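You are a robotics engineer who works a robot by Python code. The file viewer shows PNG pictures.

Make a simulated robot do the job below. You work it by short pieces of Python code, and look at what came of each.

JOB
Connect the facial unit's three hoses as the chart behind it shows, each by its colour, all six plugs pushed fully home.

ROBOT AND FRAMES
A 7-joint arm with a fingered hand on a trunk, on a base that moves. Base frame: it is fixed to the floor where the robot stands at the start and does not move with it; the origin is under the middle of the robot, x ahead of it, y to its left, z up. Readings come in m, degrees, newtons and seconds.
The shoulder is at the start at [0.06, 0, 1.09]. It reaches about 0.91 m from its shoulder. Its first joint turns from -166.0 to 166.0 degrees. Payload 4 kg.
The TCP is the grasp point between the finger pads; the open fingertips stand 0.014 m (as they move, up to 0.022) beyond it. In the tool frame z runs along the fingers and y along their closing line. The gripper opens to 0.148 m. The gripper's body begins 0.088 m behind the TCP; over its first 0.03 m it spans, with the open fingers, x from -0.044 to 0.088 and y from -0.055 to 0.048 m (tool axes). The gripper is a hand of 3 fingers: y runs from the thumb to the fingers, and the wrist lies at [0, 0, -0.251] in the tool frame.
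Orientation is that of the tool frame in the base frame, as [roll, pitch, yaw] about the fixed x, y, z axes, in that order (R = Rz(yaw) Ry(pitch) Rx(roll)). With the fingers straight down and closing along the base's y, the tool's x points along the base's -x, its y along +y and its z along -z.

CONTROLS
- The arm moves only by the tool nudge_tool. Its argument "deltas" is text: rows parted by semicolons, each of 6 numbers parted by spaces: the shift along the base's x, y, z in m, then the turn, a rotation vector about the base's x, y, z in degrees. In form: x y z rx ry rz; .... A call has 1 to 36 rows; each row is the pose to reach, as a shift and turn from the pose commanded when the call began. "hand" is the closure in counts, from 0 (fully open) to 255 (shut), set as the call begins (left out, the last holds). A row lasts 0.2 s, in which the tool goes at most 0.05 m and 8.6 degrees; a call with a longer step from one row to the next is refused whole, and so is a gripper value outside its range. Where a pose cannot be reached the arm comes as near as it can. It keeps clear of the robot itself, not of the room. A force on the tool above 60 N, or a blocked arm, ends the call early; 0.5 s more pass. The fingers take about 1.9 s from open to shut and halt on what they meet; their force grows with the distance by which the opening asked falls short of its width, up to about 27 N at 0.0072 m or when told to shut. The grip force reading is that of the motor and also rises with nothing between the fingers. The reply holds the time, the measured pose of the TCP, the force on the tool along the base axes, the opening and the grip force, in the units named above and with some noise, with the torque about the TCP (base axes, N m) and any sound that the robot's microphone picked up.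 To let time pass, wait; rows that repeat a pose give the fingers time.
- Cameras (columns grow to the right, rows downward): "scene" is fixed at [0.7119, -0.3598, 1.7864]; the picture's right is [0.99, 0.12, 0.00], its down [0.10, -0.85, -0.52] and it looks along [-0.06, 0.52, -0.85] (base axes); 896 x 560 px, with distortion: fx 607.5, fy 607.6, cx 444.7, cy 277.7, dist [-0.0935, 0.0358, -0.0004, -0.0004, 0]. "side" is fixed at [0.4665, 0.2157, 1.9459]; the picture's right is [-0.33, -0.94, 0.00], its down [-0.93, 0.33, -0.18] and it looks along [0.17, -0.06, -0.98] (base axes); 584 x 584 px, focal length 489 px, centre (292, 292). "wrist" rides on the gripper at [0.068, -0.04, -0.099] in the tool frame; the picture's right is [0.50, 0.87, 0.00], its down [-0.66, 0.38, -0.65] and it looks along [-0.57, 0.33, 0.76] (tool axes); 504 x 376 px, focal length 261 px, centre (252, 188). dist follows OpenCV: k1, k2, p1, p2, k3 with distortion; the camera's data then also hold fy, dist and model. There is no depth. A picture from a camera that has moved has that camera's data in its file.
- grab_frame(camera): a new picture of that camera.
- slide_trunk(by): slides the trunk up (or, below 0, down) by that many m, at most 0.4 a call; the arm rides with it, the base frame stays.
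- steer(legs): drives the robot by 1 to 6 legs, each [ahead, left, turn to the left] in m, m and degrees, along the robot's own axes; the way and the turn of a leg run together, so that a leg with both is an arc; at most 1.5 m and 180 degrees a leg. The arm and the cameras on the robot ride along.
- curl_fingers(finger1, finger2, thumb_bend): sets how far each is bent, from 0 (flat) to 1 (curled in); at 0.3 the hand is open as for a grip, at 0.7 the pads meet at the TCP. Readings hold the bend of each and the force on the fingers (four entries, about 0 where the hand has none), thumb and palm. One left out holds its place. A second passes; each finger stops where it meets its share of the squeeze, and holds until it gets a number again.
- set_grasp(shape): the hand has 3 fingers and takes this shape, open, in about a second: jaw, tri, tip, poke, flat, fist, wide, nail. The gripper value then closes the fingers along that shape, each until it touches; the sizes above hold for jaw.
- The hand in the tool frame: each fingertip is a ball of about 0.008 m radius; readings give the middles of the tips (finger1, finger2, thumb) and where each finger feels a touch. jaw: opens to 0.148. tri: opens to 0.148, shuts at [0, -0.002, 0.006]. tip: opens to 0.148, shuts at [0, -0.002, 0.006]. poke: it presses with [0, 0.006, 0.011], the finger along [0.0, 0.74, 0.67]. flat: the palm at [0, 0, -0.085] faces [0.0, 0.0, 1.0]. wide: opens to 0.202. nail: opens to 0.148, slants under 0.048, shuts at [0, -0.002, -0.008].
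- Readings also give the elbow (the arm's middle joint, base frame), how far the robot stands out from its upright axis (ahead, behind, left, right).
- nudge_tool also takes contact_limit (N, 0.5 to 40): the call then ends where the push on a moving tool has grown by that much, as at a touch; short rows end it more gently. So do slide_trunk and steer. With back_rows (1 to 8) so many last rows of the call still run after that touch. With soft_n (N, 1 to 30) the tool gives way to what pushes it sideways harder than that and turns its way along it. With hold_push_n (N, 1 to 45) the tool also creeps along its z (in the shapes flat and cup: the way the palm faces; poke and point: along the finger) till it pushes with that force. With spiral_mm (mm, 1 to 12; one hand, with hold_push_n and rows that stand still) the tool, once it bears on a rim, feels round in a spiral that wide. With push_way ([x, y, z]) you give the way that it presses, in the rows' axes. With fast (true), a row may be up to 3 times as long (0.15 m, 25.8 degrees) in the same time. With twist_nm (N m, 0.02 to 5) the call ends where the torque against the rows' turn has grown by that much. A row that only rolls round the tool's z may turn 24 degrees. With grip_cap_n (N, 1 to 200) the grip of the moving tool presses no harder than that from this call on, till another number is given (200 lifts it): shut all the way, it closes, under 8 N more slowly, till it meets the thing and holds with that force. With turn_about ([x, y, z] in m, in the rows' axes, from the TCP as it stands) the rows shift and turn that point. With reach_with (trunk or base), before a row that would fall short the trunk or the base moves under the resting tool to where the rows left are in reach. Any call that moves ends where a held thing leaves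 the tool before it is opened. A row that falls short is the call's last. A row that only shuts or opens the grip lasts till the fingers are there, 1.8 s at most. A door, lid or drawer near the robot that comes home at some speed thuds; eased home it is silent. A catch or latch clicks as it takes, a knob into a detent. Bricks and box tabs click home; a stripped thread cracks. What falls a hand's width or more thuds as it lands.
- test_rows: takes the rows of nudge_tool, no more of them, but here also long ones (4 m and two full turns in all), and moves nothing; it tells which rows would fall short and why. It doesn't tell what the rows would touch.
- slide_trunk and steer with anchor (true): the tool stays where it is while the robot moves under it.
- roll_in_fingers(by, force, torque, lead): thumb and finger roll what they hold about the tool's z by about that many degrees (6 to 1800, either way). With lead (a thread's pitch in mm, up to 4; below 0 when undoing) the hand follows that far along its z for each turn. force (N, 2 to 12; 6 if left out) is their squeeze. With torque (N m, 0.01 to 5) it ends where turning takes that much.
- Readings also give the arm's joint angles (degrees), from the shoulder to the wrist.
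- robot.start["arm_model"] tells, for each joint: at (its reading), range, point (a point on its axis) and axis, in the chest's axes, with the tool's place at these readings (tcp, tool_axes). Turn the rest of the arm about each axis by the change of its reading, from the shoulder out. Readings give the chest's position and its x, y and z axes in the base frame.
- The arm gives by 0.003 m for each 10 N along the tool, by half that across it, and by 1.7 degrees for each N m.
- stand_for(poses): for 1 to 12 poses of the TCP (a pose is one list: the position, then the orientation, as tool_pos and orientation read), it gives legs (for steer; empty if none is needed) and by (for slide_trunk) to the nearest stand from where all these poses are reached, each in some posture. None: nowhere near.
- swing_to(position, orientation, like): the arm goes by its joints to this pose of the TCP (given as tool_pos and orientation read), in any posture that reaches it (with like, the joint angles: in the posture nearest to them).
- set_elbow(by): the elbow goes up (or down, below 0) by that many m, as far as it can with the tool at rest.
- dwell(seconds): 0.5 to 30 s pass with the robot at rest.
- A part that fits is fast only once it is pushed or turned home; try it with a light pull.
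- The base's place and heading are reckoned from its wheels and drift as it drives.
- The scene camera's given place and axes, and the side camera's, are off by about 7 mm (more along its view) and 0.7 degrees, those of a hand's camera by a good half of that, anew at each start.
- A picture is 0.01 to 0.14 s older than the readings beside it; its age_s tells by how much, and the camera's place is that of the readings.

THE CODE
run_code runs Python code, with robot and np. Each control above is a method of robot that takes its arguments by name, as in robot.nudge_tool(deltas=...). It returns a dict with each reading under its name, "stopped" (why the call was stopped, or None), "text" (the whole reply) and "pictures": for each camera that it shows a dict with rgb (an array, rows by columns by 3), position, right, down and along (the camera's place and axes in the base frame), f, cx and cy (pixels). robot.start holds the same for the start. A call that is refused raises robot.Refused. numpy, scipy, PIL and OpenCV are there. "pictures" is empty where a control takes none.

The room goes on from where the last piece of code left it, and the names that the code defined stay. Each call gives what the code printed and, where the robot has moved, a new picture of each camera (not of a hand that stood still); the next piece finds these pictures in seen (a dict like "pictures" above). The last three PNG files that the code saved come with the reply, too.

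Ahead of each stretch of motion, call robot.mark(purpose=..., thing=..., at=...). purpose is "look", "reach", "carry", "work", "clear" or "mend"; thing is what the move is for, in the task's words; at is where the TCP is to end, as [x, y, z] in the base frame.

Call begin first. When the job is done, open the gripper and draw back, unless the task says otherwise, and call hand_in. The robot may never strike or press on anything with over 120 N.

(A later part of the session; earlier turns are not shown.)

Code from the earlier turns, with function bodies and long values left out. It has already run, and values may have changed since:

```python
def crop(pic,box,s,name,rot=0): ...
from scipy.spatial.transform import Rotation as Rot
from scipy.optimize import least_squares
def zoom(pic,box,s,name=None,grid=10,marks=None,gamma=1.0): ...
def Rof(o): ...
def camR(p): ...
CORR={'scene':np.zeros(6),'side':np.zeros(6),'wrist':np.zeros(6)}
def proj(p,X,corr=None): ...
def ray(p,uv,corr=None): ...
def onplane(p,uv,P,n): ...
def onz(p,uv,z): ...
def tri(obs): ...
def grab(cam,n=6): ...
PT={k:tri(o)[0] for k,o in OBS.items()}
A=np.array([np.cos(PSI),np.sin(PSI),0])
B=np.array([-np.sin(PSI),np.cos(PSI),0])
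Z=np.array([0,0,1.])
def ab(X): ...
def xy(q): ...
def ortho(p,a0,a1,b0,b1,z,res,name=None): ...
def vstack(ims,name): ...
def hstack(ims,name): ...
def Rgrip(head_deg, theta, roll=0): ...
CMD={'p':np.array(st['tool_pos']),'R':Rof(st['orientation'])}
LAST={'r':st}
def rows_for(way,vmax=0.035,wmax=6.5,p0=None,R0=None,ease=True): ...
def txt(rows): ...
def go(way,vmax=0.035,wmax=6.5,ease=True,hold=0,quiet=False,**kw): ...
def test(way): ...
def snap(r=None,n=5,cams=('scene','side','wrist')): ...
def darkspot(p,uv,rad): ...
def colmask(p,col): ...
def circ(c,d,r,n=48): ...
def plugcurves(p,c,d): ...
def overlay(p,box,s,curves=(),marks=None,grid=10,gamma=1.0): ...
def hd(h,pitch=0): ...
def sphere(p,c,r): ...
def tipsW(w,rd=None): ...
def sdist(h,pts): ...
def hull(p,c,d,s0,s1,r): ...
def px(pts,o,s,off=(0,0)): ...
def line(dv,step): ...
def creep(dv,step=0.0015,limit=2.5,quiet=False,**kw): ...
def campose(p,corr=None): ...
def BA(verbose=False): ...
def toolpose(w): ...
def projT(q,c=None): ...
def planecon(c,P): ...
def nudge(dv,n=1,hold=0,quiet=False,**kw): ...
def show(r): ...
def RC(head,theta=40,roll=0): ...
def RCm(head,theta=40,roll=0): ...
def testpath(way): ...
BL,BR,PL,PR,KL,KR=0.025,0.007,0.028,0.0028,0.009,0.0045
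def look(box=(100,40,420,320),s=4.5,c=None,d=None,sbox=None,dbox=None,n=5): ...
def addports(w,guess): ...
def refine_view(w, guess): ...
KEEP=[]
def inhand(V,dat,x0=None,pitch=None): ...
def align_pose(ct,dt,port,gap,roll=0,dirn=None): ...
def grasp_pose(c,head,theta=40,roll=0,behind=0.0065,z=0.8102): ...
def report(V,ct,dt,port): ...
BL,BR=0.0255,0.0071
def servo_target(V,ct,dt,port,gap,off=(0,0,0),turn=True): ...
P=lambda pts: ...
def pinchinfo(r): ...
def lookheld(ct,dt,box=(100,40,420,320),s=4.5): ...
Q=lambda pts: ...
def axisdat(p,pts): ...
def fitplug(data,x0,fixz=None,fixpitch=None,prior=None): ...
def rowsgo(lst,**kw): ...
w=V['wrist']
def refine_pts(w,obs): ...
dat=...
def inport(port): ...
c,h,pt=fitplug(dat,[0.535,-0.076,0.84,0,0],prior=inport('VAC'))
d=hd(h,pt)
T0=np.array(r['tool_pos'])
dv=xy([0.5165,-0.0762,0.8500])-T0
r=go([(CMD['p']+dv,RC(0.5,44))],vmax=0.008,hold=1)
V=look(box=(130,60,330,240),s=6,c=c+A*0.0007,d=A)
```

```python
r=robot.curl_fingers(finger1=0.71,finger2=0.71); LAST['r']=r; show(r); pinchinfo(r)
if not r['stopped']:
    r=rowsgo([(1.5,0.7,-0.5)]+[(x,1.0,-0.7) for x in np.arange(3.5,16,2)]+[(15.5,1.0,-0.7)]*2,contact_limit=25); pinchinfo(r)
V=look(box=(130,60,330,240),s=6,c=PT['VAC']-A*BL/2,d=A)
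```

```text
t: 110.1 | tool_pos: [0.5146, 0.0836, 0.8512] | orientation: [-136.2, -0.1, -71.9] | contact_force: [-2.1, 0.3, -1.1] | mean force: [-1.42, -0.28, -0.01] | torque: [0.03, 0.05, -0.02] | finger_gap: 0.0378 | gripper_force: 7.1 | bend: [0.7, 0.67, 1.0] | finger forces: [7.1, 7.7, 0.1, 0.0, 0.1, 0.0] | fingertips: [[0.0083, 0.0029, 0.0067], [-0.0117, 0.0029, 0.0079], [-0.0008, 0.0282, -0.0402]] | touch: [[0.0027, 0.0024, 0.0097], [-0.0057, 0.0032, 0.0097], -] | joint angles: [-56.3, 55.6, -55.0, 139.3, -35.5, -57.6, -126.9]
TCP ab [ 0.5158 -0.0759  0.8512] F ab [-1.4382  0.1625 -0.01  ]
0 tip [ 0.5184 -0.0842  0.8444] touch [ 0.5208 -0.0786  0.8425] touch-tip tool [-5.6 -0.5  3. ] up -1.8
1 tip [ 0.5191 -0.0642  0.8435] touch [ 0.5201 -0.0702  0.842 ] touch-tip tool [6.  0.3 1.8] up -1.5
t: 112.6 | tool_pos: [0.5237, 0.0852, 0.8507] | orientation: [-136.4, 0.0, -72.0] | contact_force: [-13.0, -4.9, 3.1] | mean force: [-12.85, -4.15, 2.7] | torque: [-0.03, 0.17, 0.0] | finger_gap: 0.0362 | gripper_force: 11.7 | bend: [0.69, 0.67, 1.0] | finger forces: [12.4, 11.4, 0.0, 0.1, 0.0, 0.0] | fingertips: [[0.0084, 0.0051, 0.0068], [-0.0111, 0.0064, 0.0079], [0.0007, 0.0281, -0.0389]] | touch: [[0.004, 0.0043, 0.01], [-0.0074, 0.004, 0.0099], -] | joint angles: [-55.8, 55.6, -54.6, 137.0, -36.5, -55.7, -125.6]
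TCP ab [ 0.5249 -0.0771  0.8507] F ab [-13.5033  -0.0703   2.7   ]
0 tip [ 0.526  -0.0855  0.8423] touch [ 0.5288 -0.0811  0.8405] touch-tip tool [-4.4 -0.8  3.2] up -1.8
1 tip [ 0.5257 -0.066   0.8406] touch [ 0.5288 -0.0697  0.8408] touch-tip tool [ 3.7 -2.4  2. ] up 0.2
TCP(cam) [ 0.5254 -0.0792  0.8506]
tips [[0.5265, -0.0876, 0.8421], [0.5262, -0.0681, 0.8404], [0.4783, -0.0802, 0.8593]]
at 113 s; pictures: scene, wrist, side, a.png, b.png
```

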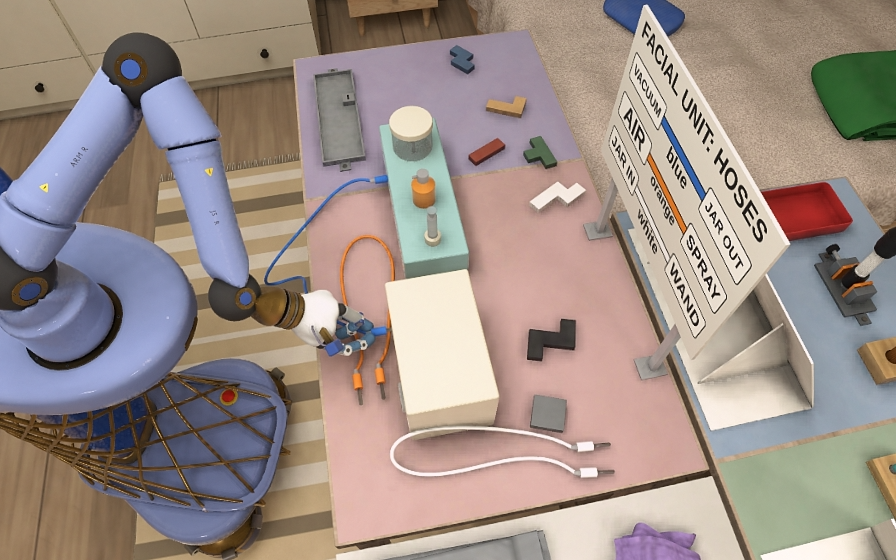

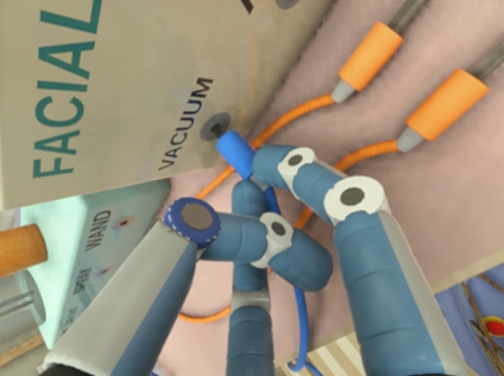

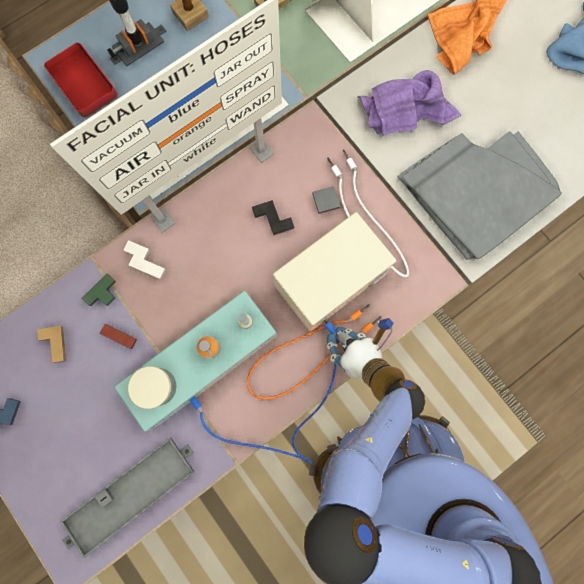

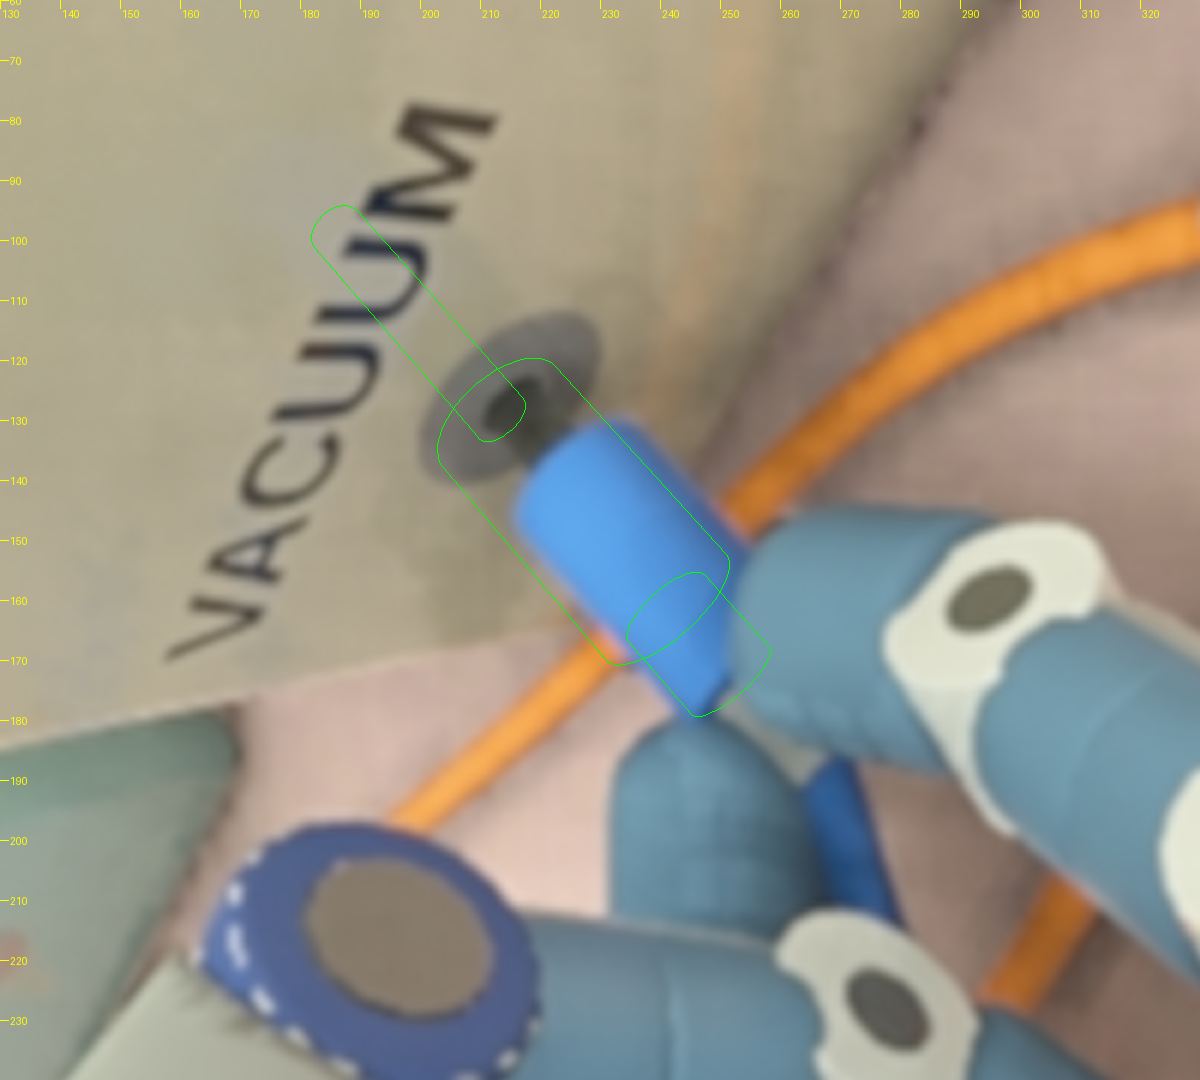

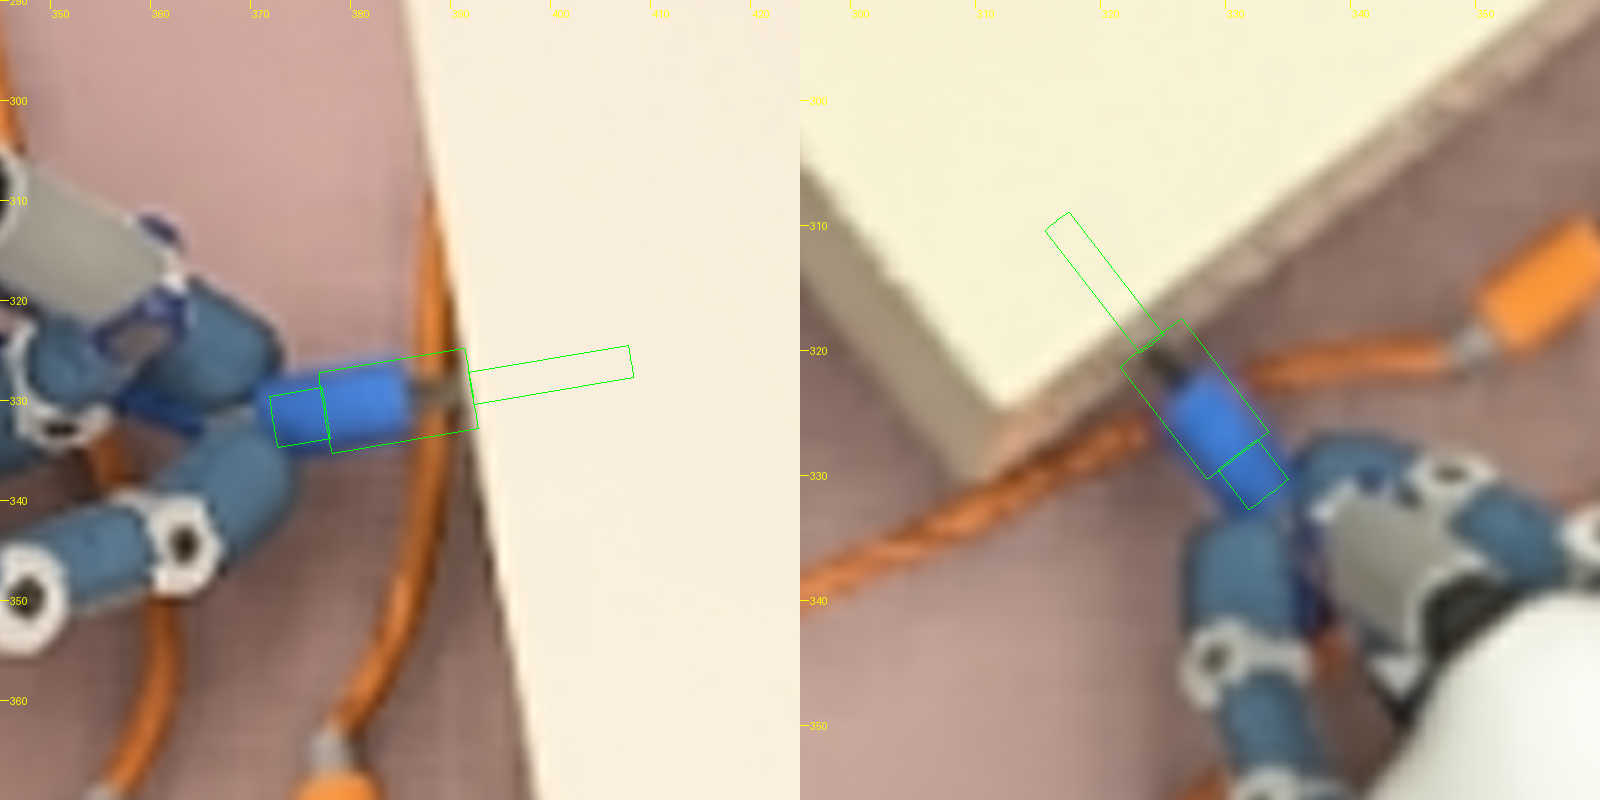

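```python
r=rowsgo([(1.5,0.2,0.8)]+[(x,0.3,1.3) for x in np.arange(3.5,13.6,2)]+[(13.5,0.3,1.3)]*2,contact_limit=14); pinchinfo(r)
V=look(box=(130,60,330,240),s=6,c=PT['VAC']-A*BL/2,d=A)
```

```text
t: 114.6 | tool_pos: [0.536, 0.088, 0.8527] | orientation: [-136.5, -0.2, -72.1] | contact_force: [-16.9, -6.6, 2.8] | mean force: [-15.08, -6.82, 2.62] | torque: [-0.04, 0.14, 0.0] | finger_gap: 0.0359 | gripper_force: 13.5 | bend: [0.69, 0.66, 1.0] | finger forces: [15.1, 12.0, 0.0, 0.1, 0.0, 0.0] | fingertips: [[0.0074, 0.0054, 0.0071], [-0.0113, 0.008, 0.0076], [0.0007, 0.0281, -0.0389]] | touch: [[0.0025, 0.0052, 0.0109], [-0.0067, 0.0064, 0.0114], -] | joint angles: [-55.5, 55.4, -54.5, 134.8, -37.7, -53.6, -124.1] | heard: snap
TCP ab [ 0.5375 -0.0782  0.8527] F ab [-16.4363  -1.941    2.62  ]
0 tip [ 0.5385 -0.0856  0.8439] touch [ 0.5413 -0.0807  0.8412] touch-tip tool [-4.9 -0.2  3.8] up -2.6
1 tip [ 0.5369 -0.0669  0.8416] touch [ 0.5407 -0.0715  0.84  ] touch-tip tool [ 4.6 -1.6  3.8] up -1.6
TCP(cam) [ 0.5367 -0.079   0.8528]
tips [[0.5377, -0.0864, 0.8439], [0.5361, -0.0677, 0.8417], [0.4896, -0.0798, 0.8617]]
at 115 s; pictures: scene, wrist, side, a.png, b.png
```

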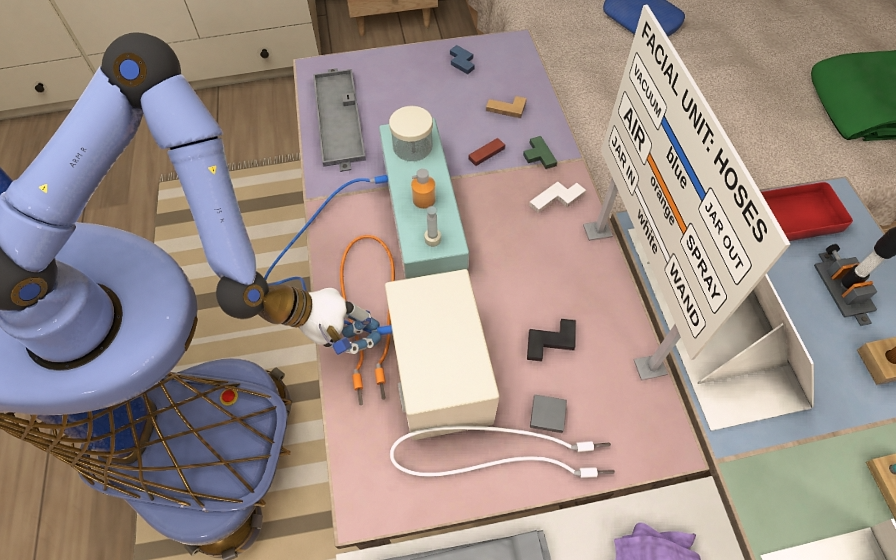

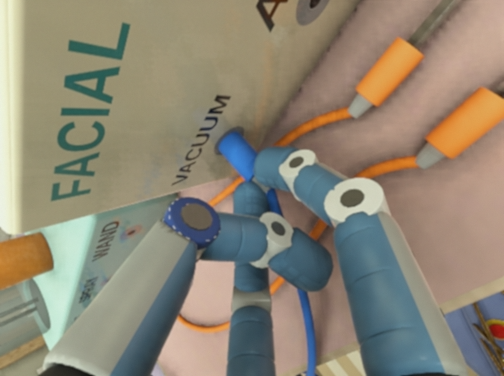

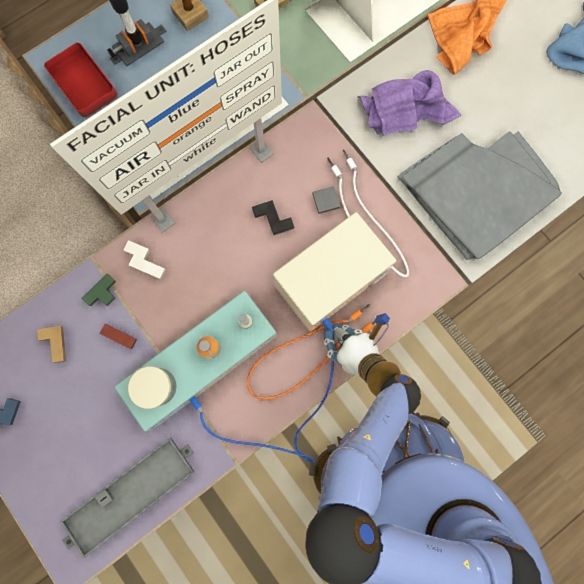

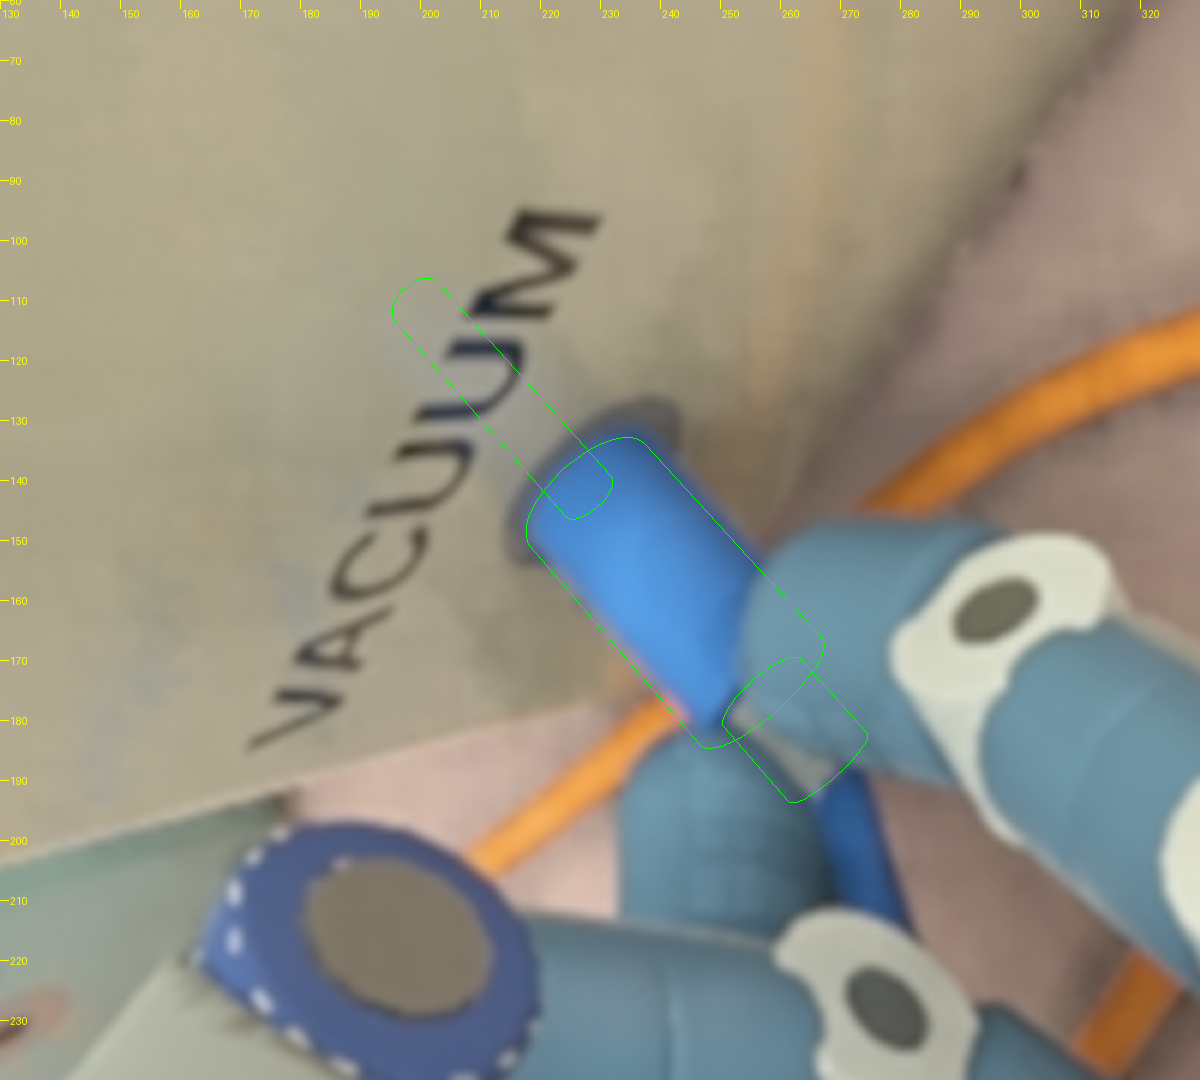

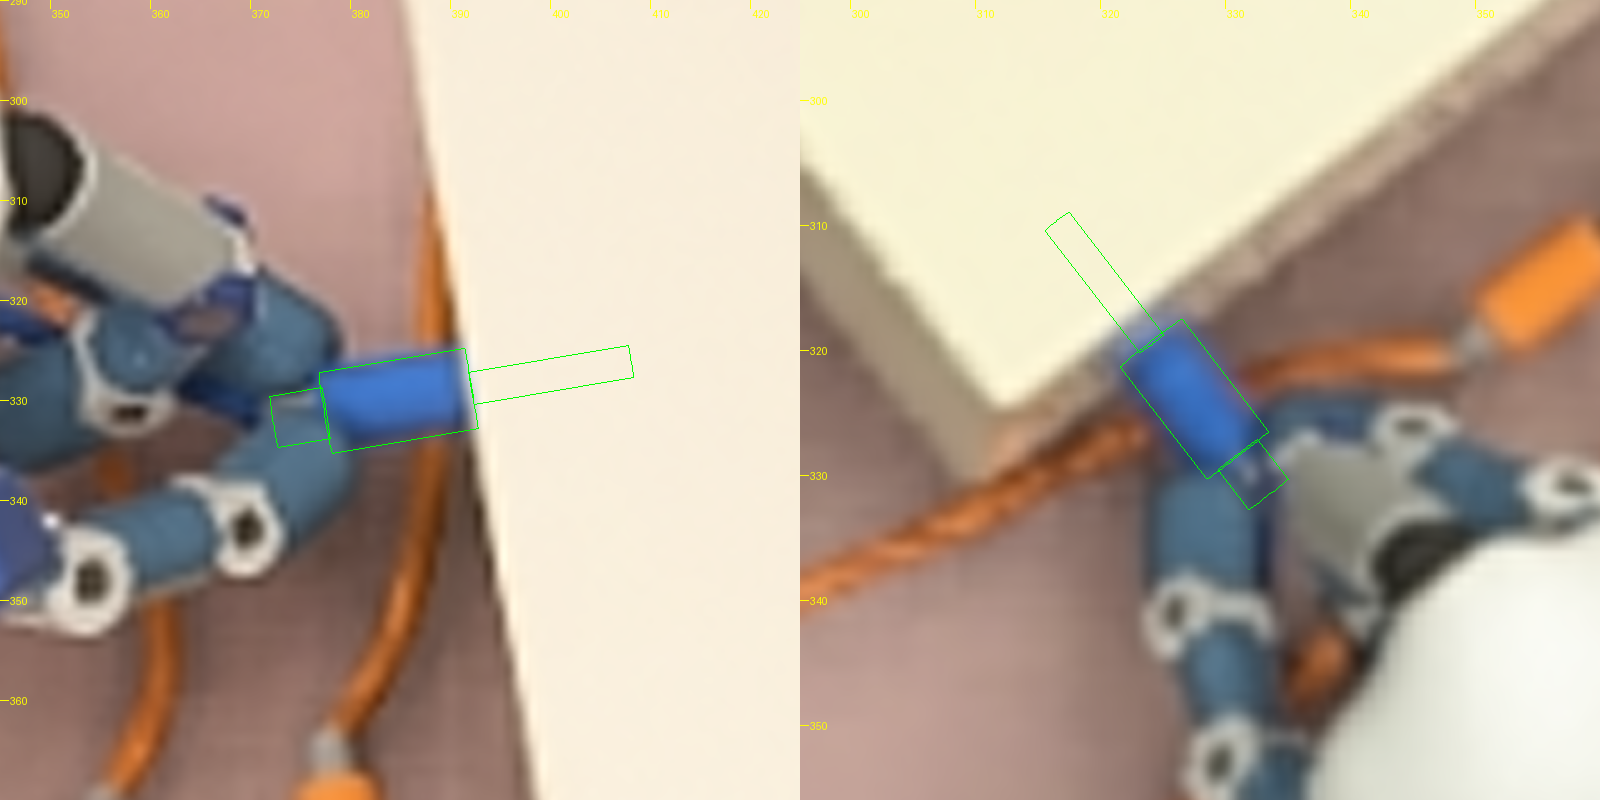

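```python
w=V['wrist']; sc=V['scene']; T_,R_=toolpose(w)
u,v=np.round(proj(sc,PT['VAC']-A*BL/2)); o=(u-40,v-40)
for nm,a_,b_ in [('distal',(995,612),(245,530)),('mid',None,(90,580))]:
    uvw=Q([a_])[0] if a_ else np.array([351.,199.])
    K=tri([(w,uvw),(sc,np.array(px([b_],o,10)[0]))]); K=K[0] if isinstance(K,tuple) else K
    print(nm,R_.T@(np.array(K)-T_))
print('CMD',ab(CMD['p']))
robot.mark(purpose='work',thing='blue plug in VACUUM (light pull)',at=(CMD['p']-A*0.011).tolist())
r=rowsgo([(-3,0,-0.5),(-6,0,-1),(-9,0,-1),(-11,0,-1),(-11,0,-1),(-11,0,-1)]); pinchinfo(r)
V=look(box=(130,60,330,240),s=6,c=PT['VAC']-A*BL/2,d=A)
```

```text
distal [ 0.0259  0.0058 -0.0107]
mid [ 0.0415  0.0069 -0.0461]
CMD [ 0.5458 -0.0766  0.8509]
t: 116.2 | tool_pos: [0.5333, 0.0889, 0.8509] | orientation: [-136.0, -0.1, -72.1] | contact_force: [0.3, -1.7, 0.9] | mean force: [0.53, -0.39, -0.15] | torque: [0.0, -0.03, 0.02] | finger_gap: 0.0382 | gripper_force: 7.2 | bend: [0.7, 0.68, 1.0] | finger forces: [7.3, 6.9, 0.1, 0.0, 0.1, 0.0] | fingertips: [[0.0093, 0.0036, 0.0046], [-0.0096, 0.0045, 0.006], [0.0001, 0.0286, -0.0406]] | touch: [[0.0037, 0.0034, 0.0093], [-0.0049, 0.0025, 0.0086], -] | joint angles: [-55.7, 55.8, -54.3, 135.8, -36.3, -55.1, -125.2]
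TCP ab [ 0.5352 -0.0765  0.8509] F ab [ 0.3873 -0.532  -0.15  ]
0 tip [ 0.5359 -0.0858  0.8451] touch [ 0.5393 -0.0802  0.8419] touch-tip tool [-5.6 -0.2  4.7] up -3.3
1 tip [ 0.5361 -0.0669  0.8434] touch [ 0.5394 -0.0716  0.843 ] touch-tip tool [ 4.7 -2.   2.6] up -0.5
TCP(cam) [ 0.5332 -0.0767  0.8511]
tips [[0.5339, -0.086, 0.8453], [0.5341, -0.0671, 0.8436], [0.4844, -0.0771, 0.8604]]
at 116 s; pictures: scene, wrist, side, a.png, b.png
```

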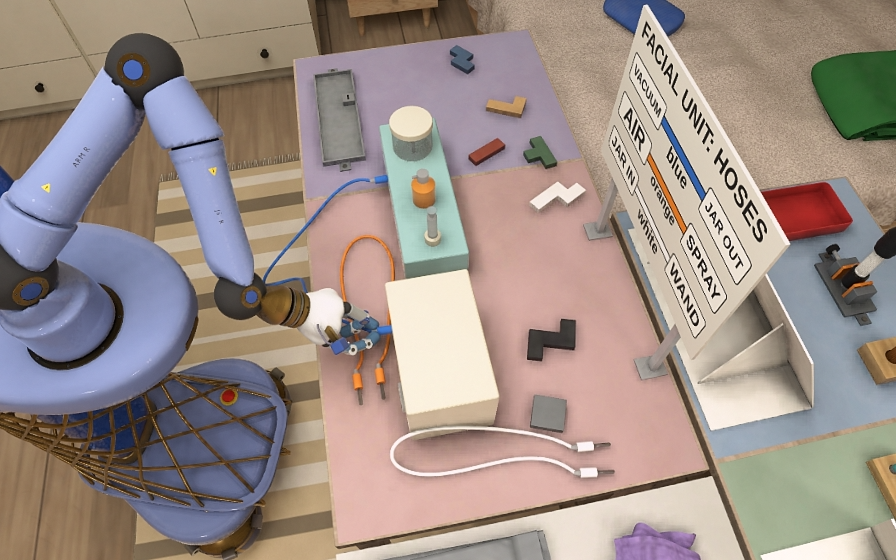

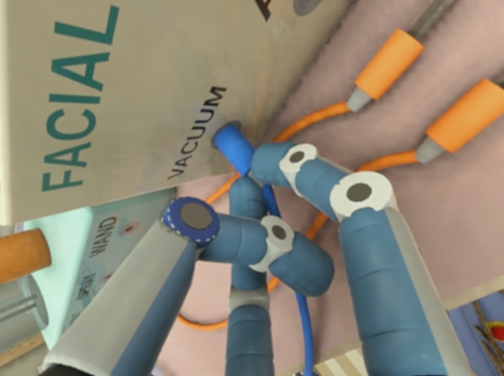

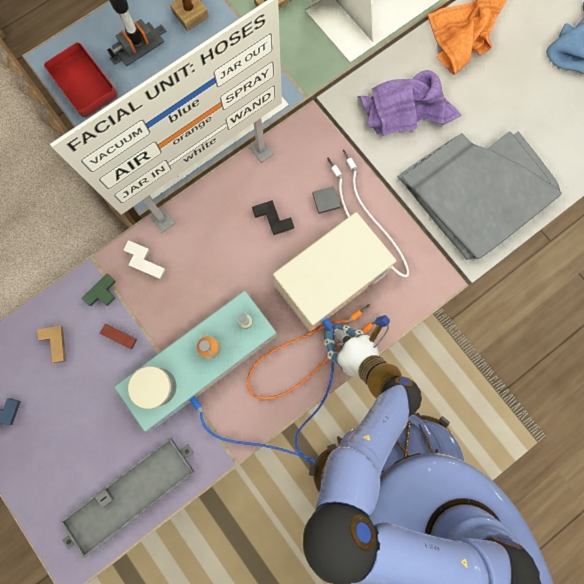

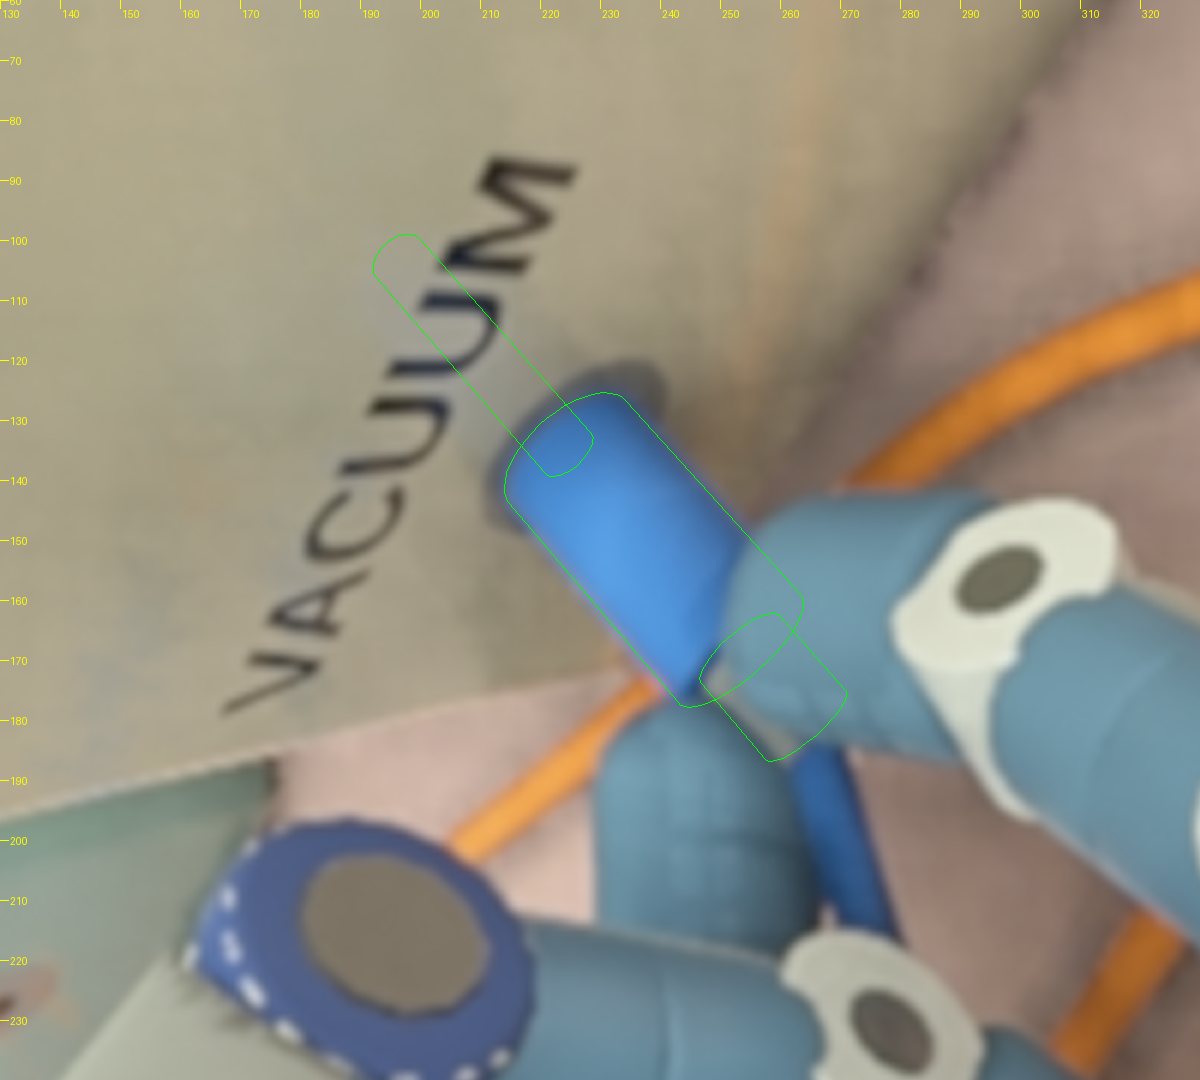

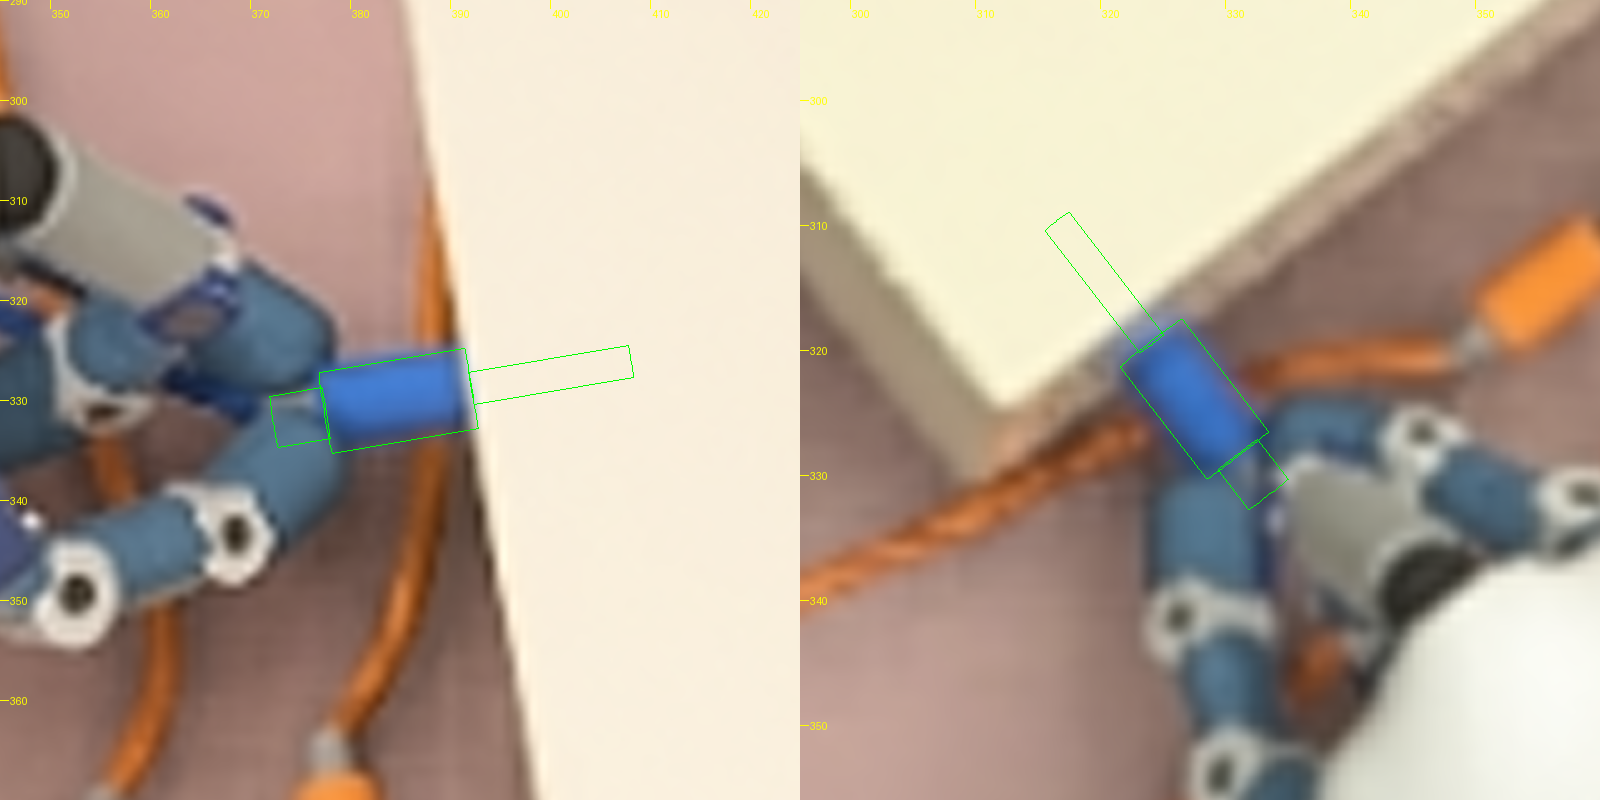

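```python
def handpts(opening=0.0172):
    k=(opening-0.0095)/(0.0172-0.0095); out=[]
    def seg(a,b,ra,rb,n=6):
        for t in np.linspace(0,1,n): out.append(np.r_[np.array(a)*(1-t)+np.array(b)*t,ra*(1-t)+rb*t])
    for s in (1,-1):
        tip=np.array([s*opening,0.004+0.0056*k,0.006]); dj=np.array([s*(0.021+0.006*k),0.0145+0.003*k,-0.011]); mj=np.array([s*(0.036+0.003*k),0.018+0.002*k,-0.046]); bj=np.array([s*0.027,0.016,-0.09])
        ax=np.array([s*0.5,-0.866,0])
        seg(tip,dj,0.009,0.009); seg(dj,mj,0.010,0.011); seg(mj,bj,0.012,0.013)
        seg(dj-ax*0.004,dj+ax*0.004,0.009,0.009,2); seg(mj-ax*0.004,mj+ax*0.004,0.012,0.012,2)
    seg([0,0.029,-0.039],[0,0.008,-0.030],0.009,0.01); seg([0,0.008,-0.03],[0,-0.0264,-0.0415],0.01,0.013); seg([0,-0.0264,-0.0415],[0,-0.032,-0.09],0.013,0.013)
    for a in np.linspace(0,2*np.pi,12,endpoint=False):
        for z in (-0.10,-0.125): out.append([0.034*np.cos(a),0.037*np.sin(a),z,0.012])
    seg([0,0,-0.14],[0,0,-0.25],0.036,0.04)
    seg([0.068,-0.04,-0.099],[0.074,-0.044,-0.108],0.017,0.017,2); seg([0.074,-0.044,-0.108],[0.03,-0.02,-0.14],0.008,0.008)
    return np.array(out)
def dbox(P,lo,hi):
    q=np.maximum(np.array(lo)-P,P-np.array(hi)); return np.linalg.norm(np.maximum(q,0),axis=1)+np.minimum(q.max(1),0)
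def dseg(P,a,b):
    a=np.array(a);b=np.array(b); t=np.clip((P-a)@(b-a)/((b-a)@(b-a)),0,1); return np.linalg.norm(P-a-t[:,None]*(b-a),axis=1)
OBST={'unit':lambda P:dbox(P,(0.5665,-0.264,0.80),(0.705,-0.038,0.933)),'teal':lambda P:dbox(P,(0.605,0.029,0.80),(0.723,0.374,0.878)),
      'gauge':lambda P:dbox(P,(0.558,-0.25,0.84),(0.57,-0.19,0.92)),
      'tops':lambda P:dbox(P,(0.63,0.05,0.87),(0.71,0.37,0.985)),
      'vac':lambda P:dseg(P,(0.547,-0.0762,0.8404),(0.5665,-0.0762,0.8404))-0.0075,'vacboot':lambda P:dseg(P,(0.533,-0.0762,0.8404),(0.545,-0.0762,0.8404))-0.0045,
      'inner':lambda P:dseg(P,(0.5326,-0.14,0.809),(0.5326,-0.152,0.809))-0.0075}
def clear(p,R,opening=0.0172,keys=None):
    H=handpts(opening); P=ab(H[:,:3]@R.T+p)
    return {k:round(float((f(P)-H[:,3]).min()*1000),1) for k,f in OBST.items() if keys is None or k in keys}
co=xy([0.4935,-0.147,0.809]); ci=xy([0.5326,-0.146,0.809])
for hh in (-88,-80,-72):
    for th in (32,38):
        p,R=grasp_pose(co,hh,th,behind=0.005); print('outer',hh,th,ab(p).round(4),clear(p,R))
for hh in (-80,-70,-62):
    for th in (25,32,38):
        p,R=grasp_pose(ci,hh,th,behind=0.004); print('inner',hh,th,clear(p,R,keys=['unit','vac','vacboot','gauge']))
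```

```text
outer -88 32 [ 0.4934 -0.1445  0.8203] {'unit': 21.5, 'teal': 118.0, 'gauge': 65.7, 'tops': 121.4, 'vac': 10.4, 'vacboot': 7.6, 'inner': 4.1}
outer -88 38 [ 0.4934 -0.1435  0.8205] {'unit': 21.6, 'teal': 108.7, 'gauge': 67.0, 'tops': 111.0, 'vac': 7.1, 'vacboot': 3.3, 'inner': 4.0}
outer -80 32 [ 0.4931 -0.1446  0.8203] {'unit': 27.7, 'teal': 124.5, 'gauge': 66.0, 'tops': 138.2, 'vac': 12.3, 'vacboot': 5.9, 'inner': 6.8}
outer -80 38 [ 0.4929 -0.1435  0.8205] {'unit': 28.4, 'teal': 117.0, 'gauge': 69.3, 'tops': 132.2, 'vac': 9.7, 'vacboot': 2.5, 'inner': 6.8}
outer -72 32 [ 0.4927 -0.1447  0.8203] {'unit': 34.6, 'teal': 132.9, 'gauge': 66.1, 'tops': 154.9, 'vac': 15.3, 'vacboot': 8.3, 'inner': 9.1}
outer -72 38 [ 0.4924 -0.1436  0.8205] {'unit': 35.9, 'teal': 127.5, 'gauge': 71.2, 'tops': 152.1, 'vac': 13.4, 'vacboot': 5.5, 'inner': 9.1}
inner -80 25 {'unit': -12.5, 'gauge': 32.1, 'vac': 6.2, 'vacboot': 14.2}
inner -80 32 {'unit': -11.6, 'gauge': 38.8, 'vac': -0.1, 'vacboot': 8.7}
inner -80 38 {'unit': -10.9, 'gauge': 44.7, 'vac': -4.6, 'vacboot': 5.0}
inner -70 25 {'unit': -4.8, 'gauge': 31.8, 'vac': 2.3, 'vacboot': 6.9}
inner -70 32 {'unit': -3.0, 'gauge': 38.8, 'vac': -3.9, 'vacboot': 0.5}
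inner -70 38 {'unit': -1.6, 'gauge': 45.0, 'vac': -8.5, 'vacboot': -4.2}
inner -62 25 {'unit': 2.0, 'gauge': 31.7, 'vac': 0.3, 'vacboot': 3.3}
inner -62 32 {'unit': 4.4, 'gauge': 38.9, 'vac': -5.5, 'vacboot': -2.8}
inner -62 38 {'unit': 6.3, 'gauge': 45.1, 'vac': -9.2, 'vacboot': -7.4}
at 116 s; pictures: none, as the robot has not moved
```

```python
def pathclear(way,opening=0.0195,keys=None,vmax=0.008,wmax=2):
    rows=rows_for(way,vmax,wmax,ease=False); best={}
    for q in rows:
        cl=clear(CMD['p']+q[:3],Rot.from_rotvec(np.radians(q[3:])).as_matrix()@CMD['R'],opening,keys)
        for k,v in cl.items(): best[k]=min(best.get(k,1e9),v)
    return best
gp,gR=grasp_pose(co,-83,33,behind=0.005)
way=[(xy([0.524,-0.078,0.872]),RC(-3,43)),(xy([0.505,-0.11,0.878]),RC(-42,38)),(xy([0.494,-0.14,0.858]),RC(-76,34)),(gp+Z*0.016,gR)]
print(pathclear(way)); print(testpath(way))
```

```text
{'unit': 24.5, 'teal': 107.4, 'gauge': 63.7, 'tops': 133.9, 'vac': 11.6, 'vacboot': 7.2, 'inner': 10.2}
every row is in reach
at 116 s; pictures: scene, wrist, side
```

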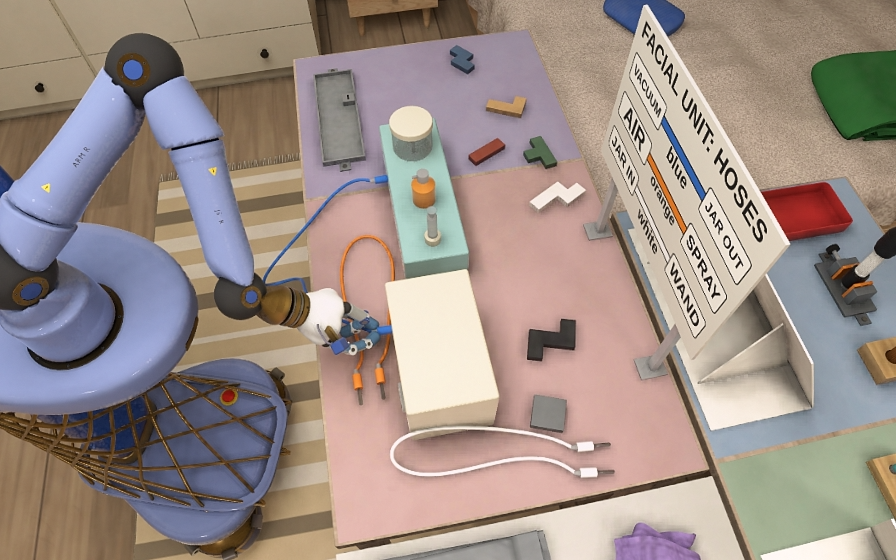

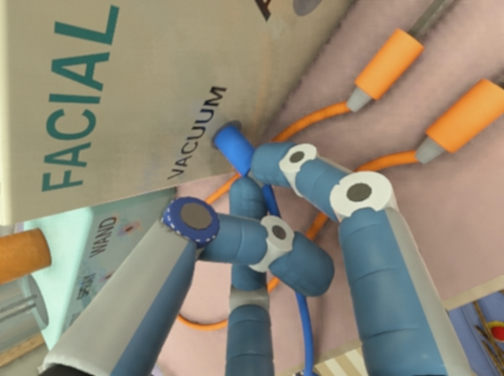

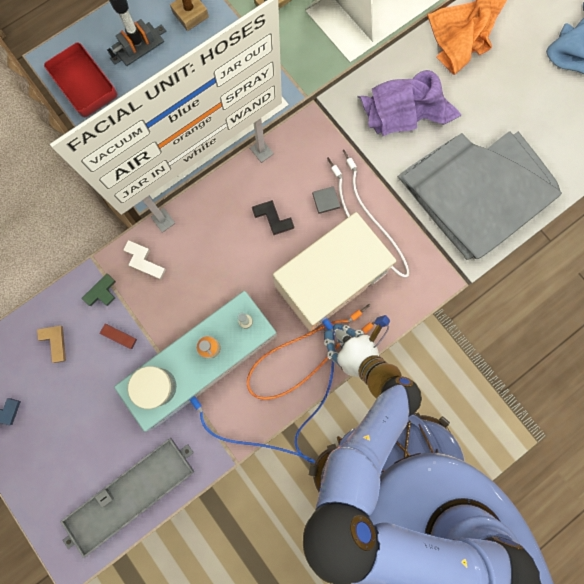

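```python
robot.mark(purpose='clear',thing='blue plug in VACUUM',at=way[0][0].tolist())
r=robot.curl_fingers(finger1=0.64,finger2=0.64); LAST['r']=r; show(r)
robot.mark(purpose='reach',thing='first plug of the orange hose',at=gp.tolist())
r=go(way,vmax=0.02,wmax=7,hold=1)
V=look(c=co,d=hd(-88))
```

```text
t: 117.3 | tool_pos: [0.533, 0.0892, 0.8509] | orientation: [-136.0, 0.0, -72.1] | contact_force: [0.0, -0.2, -0.9] | mean force: [0.17, -0.21, 0.06] | torque: [-0.04, 0.02, 0.0] | finger_gap: 0.0366 | gripper_force: 0.1 | bend: [0.64, 0.64, 1.0] | finger forces: [0.0, 0.1, 0.1, 0.1, 0.1, 0.0] | fingertips: [[0.0169, 0.0099, 0.0055], [-0.015, 0.0091, 0.0061], [0.0006, 0.0272, -0.0405]] | joint angles: [-55.7, 55.8, -54.3, 135.9, -36.3, -55.1, -125.2]
TCP ab [ 0.535  -0.0761  0.8509] F ab [ 0.0985 -0.2516  0.06  ]
t: 120.8 | tool_pos: [0.5127, 0.0115, 0.8357] | orientation: [-147.1, 0.1, -155.3] | contact_force: [-0.7, 0.8, 0.5] | torque: [-0.01, -0.02, 0.01] | finger_gap: 0.0355 | gripper_force: 0.0 | bend: [0.64, 0.64, 1.0] | finger forces: [0.0, 0.0, 0.0, 0.0, 0.1, 0.1] | fingertips: [[0.0169, 0.0099, 0.0055], [-0.015, 0.0091, 0.0061], [0.0002, 0.0286, -0.0377]] | joint angles: [-51.0, 49.9, -39.8, 113.9, -9.2, 22.9, -83.1]
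TCP ab [ 0.4922 -0.1441  0.8357] F ab [-0.4253  0.9742  0.5   ]
TCP(cam) [ 0.4923 -0.1449  0.8364]
tips [[0.4748, -0.1416, 0.8264], [0.5066, -0.1388, 0.8263], [0.4867, -0.1007, 0.8525]]
at 121 s; pictures: scene, wrist, side, a.png, b.png
```

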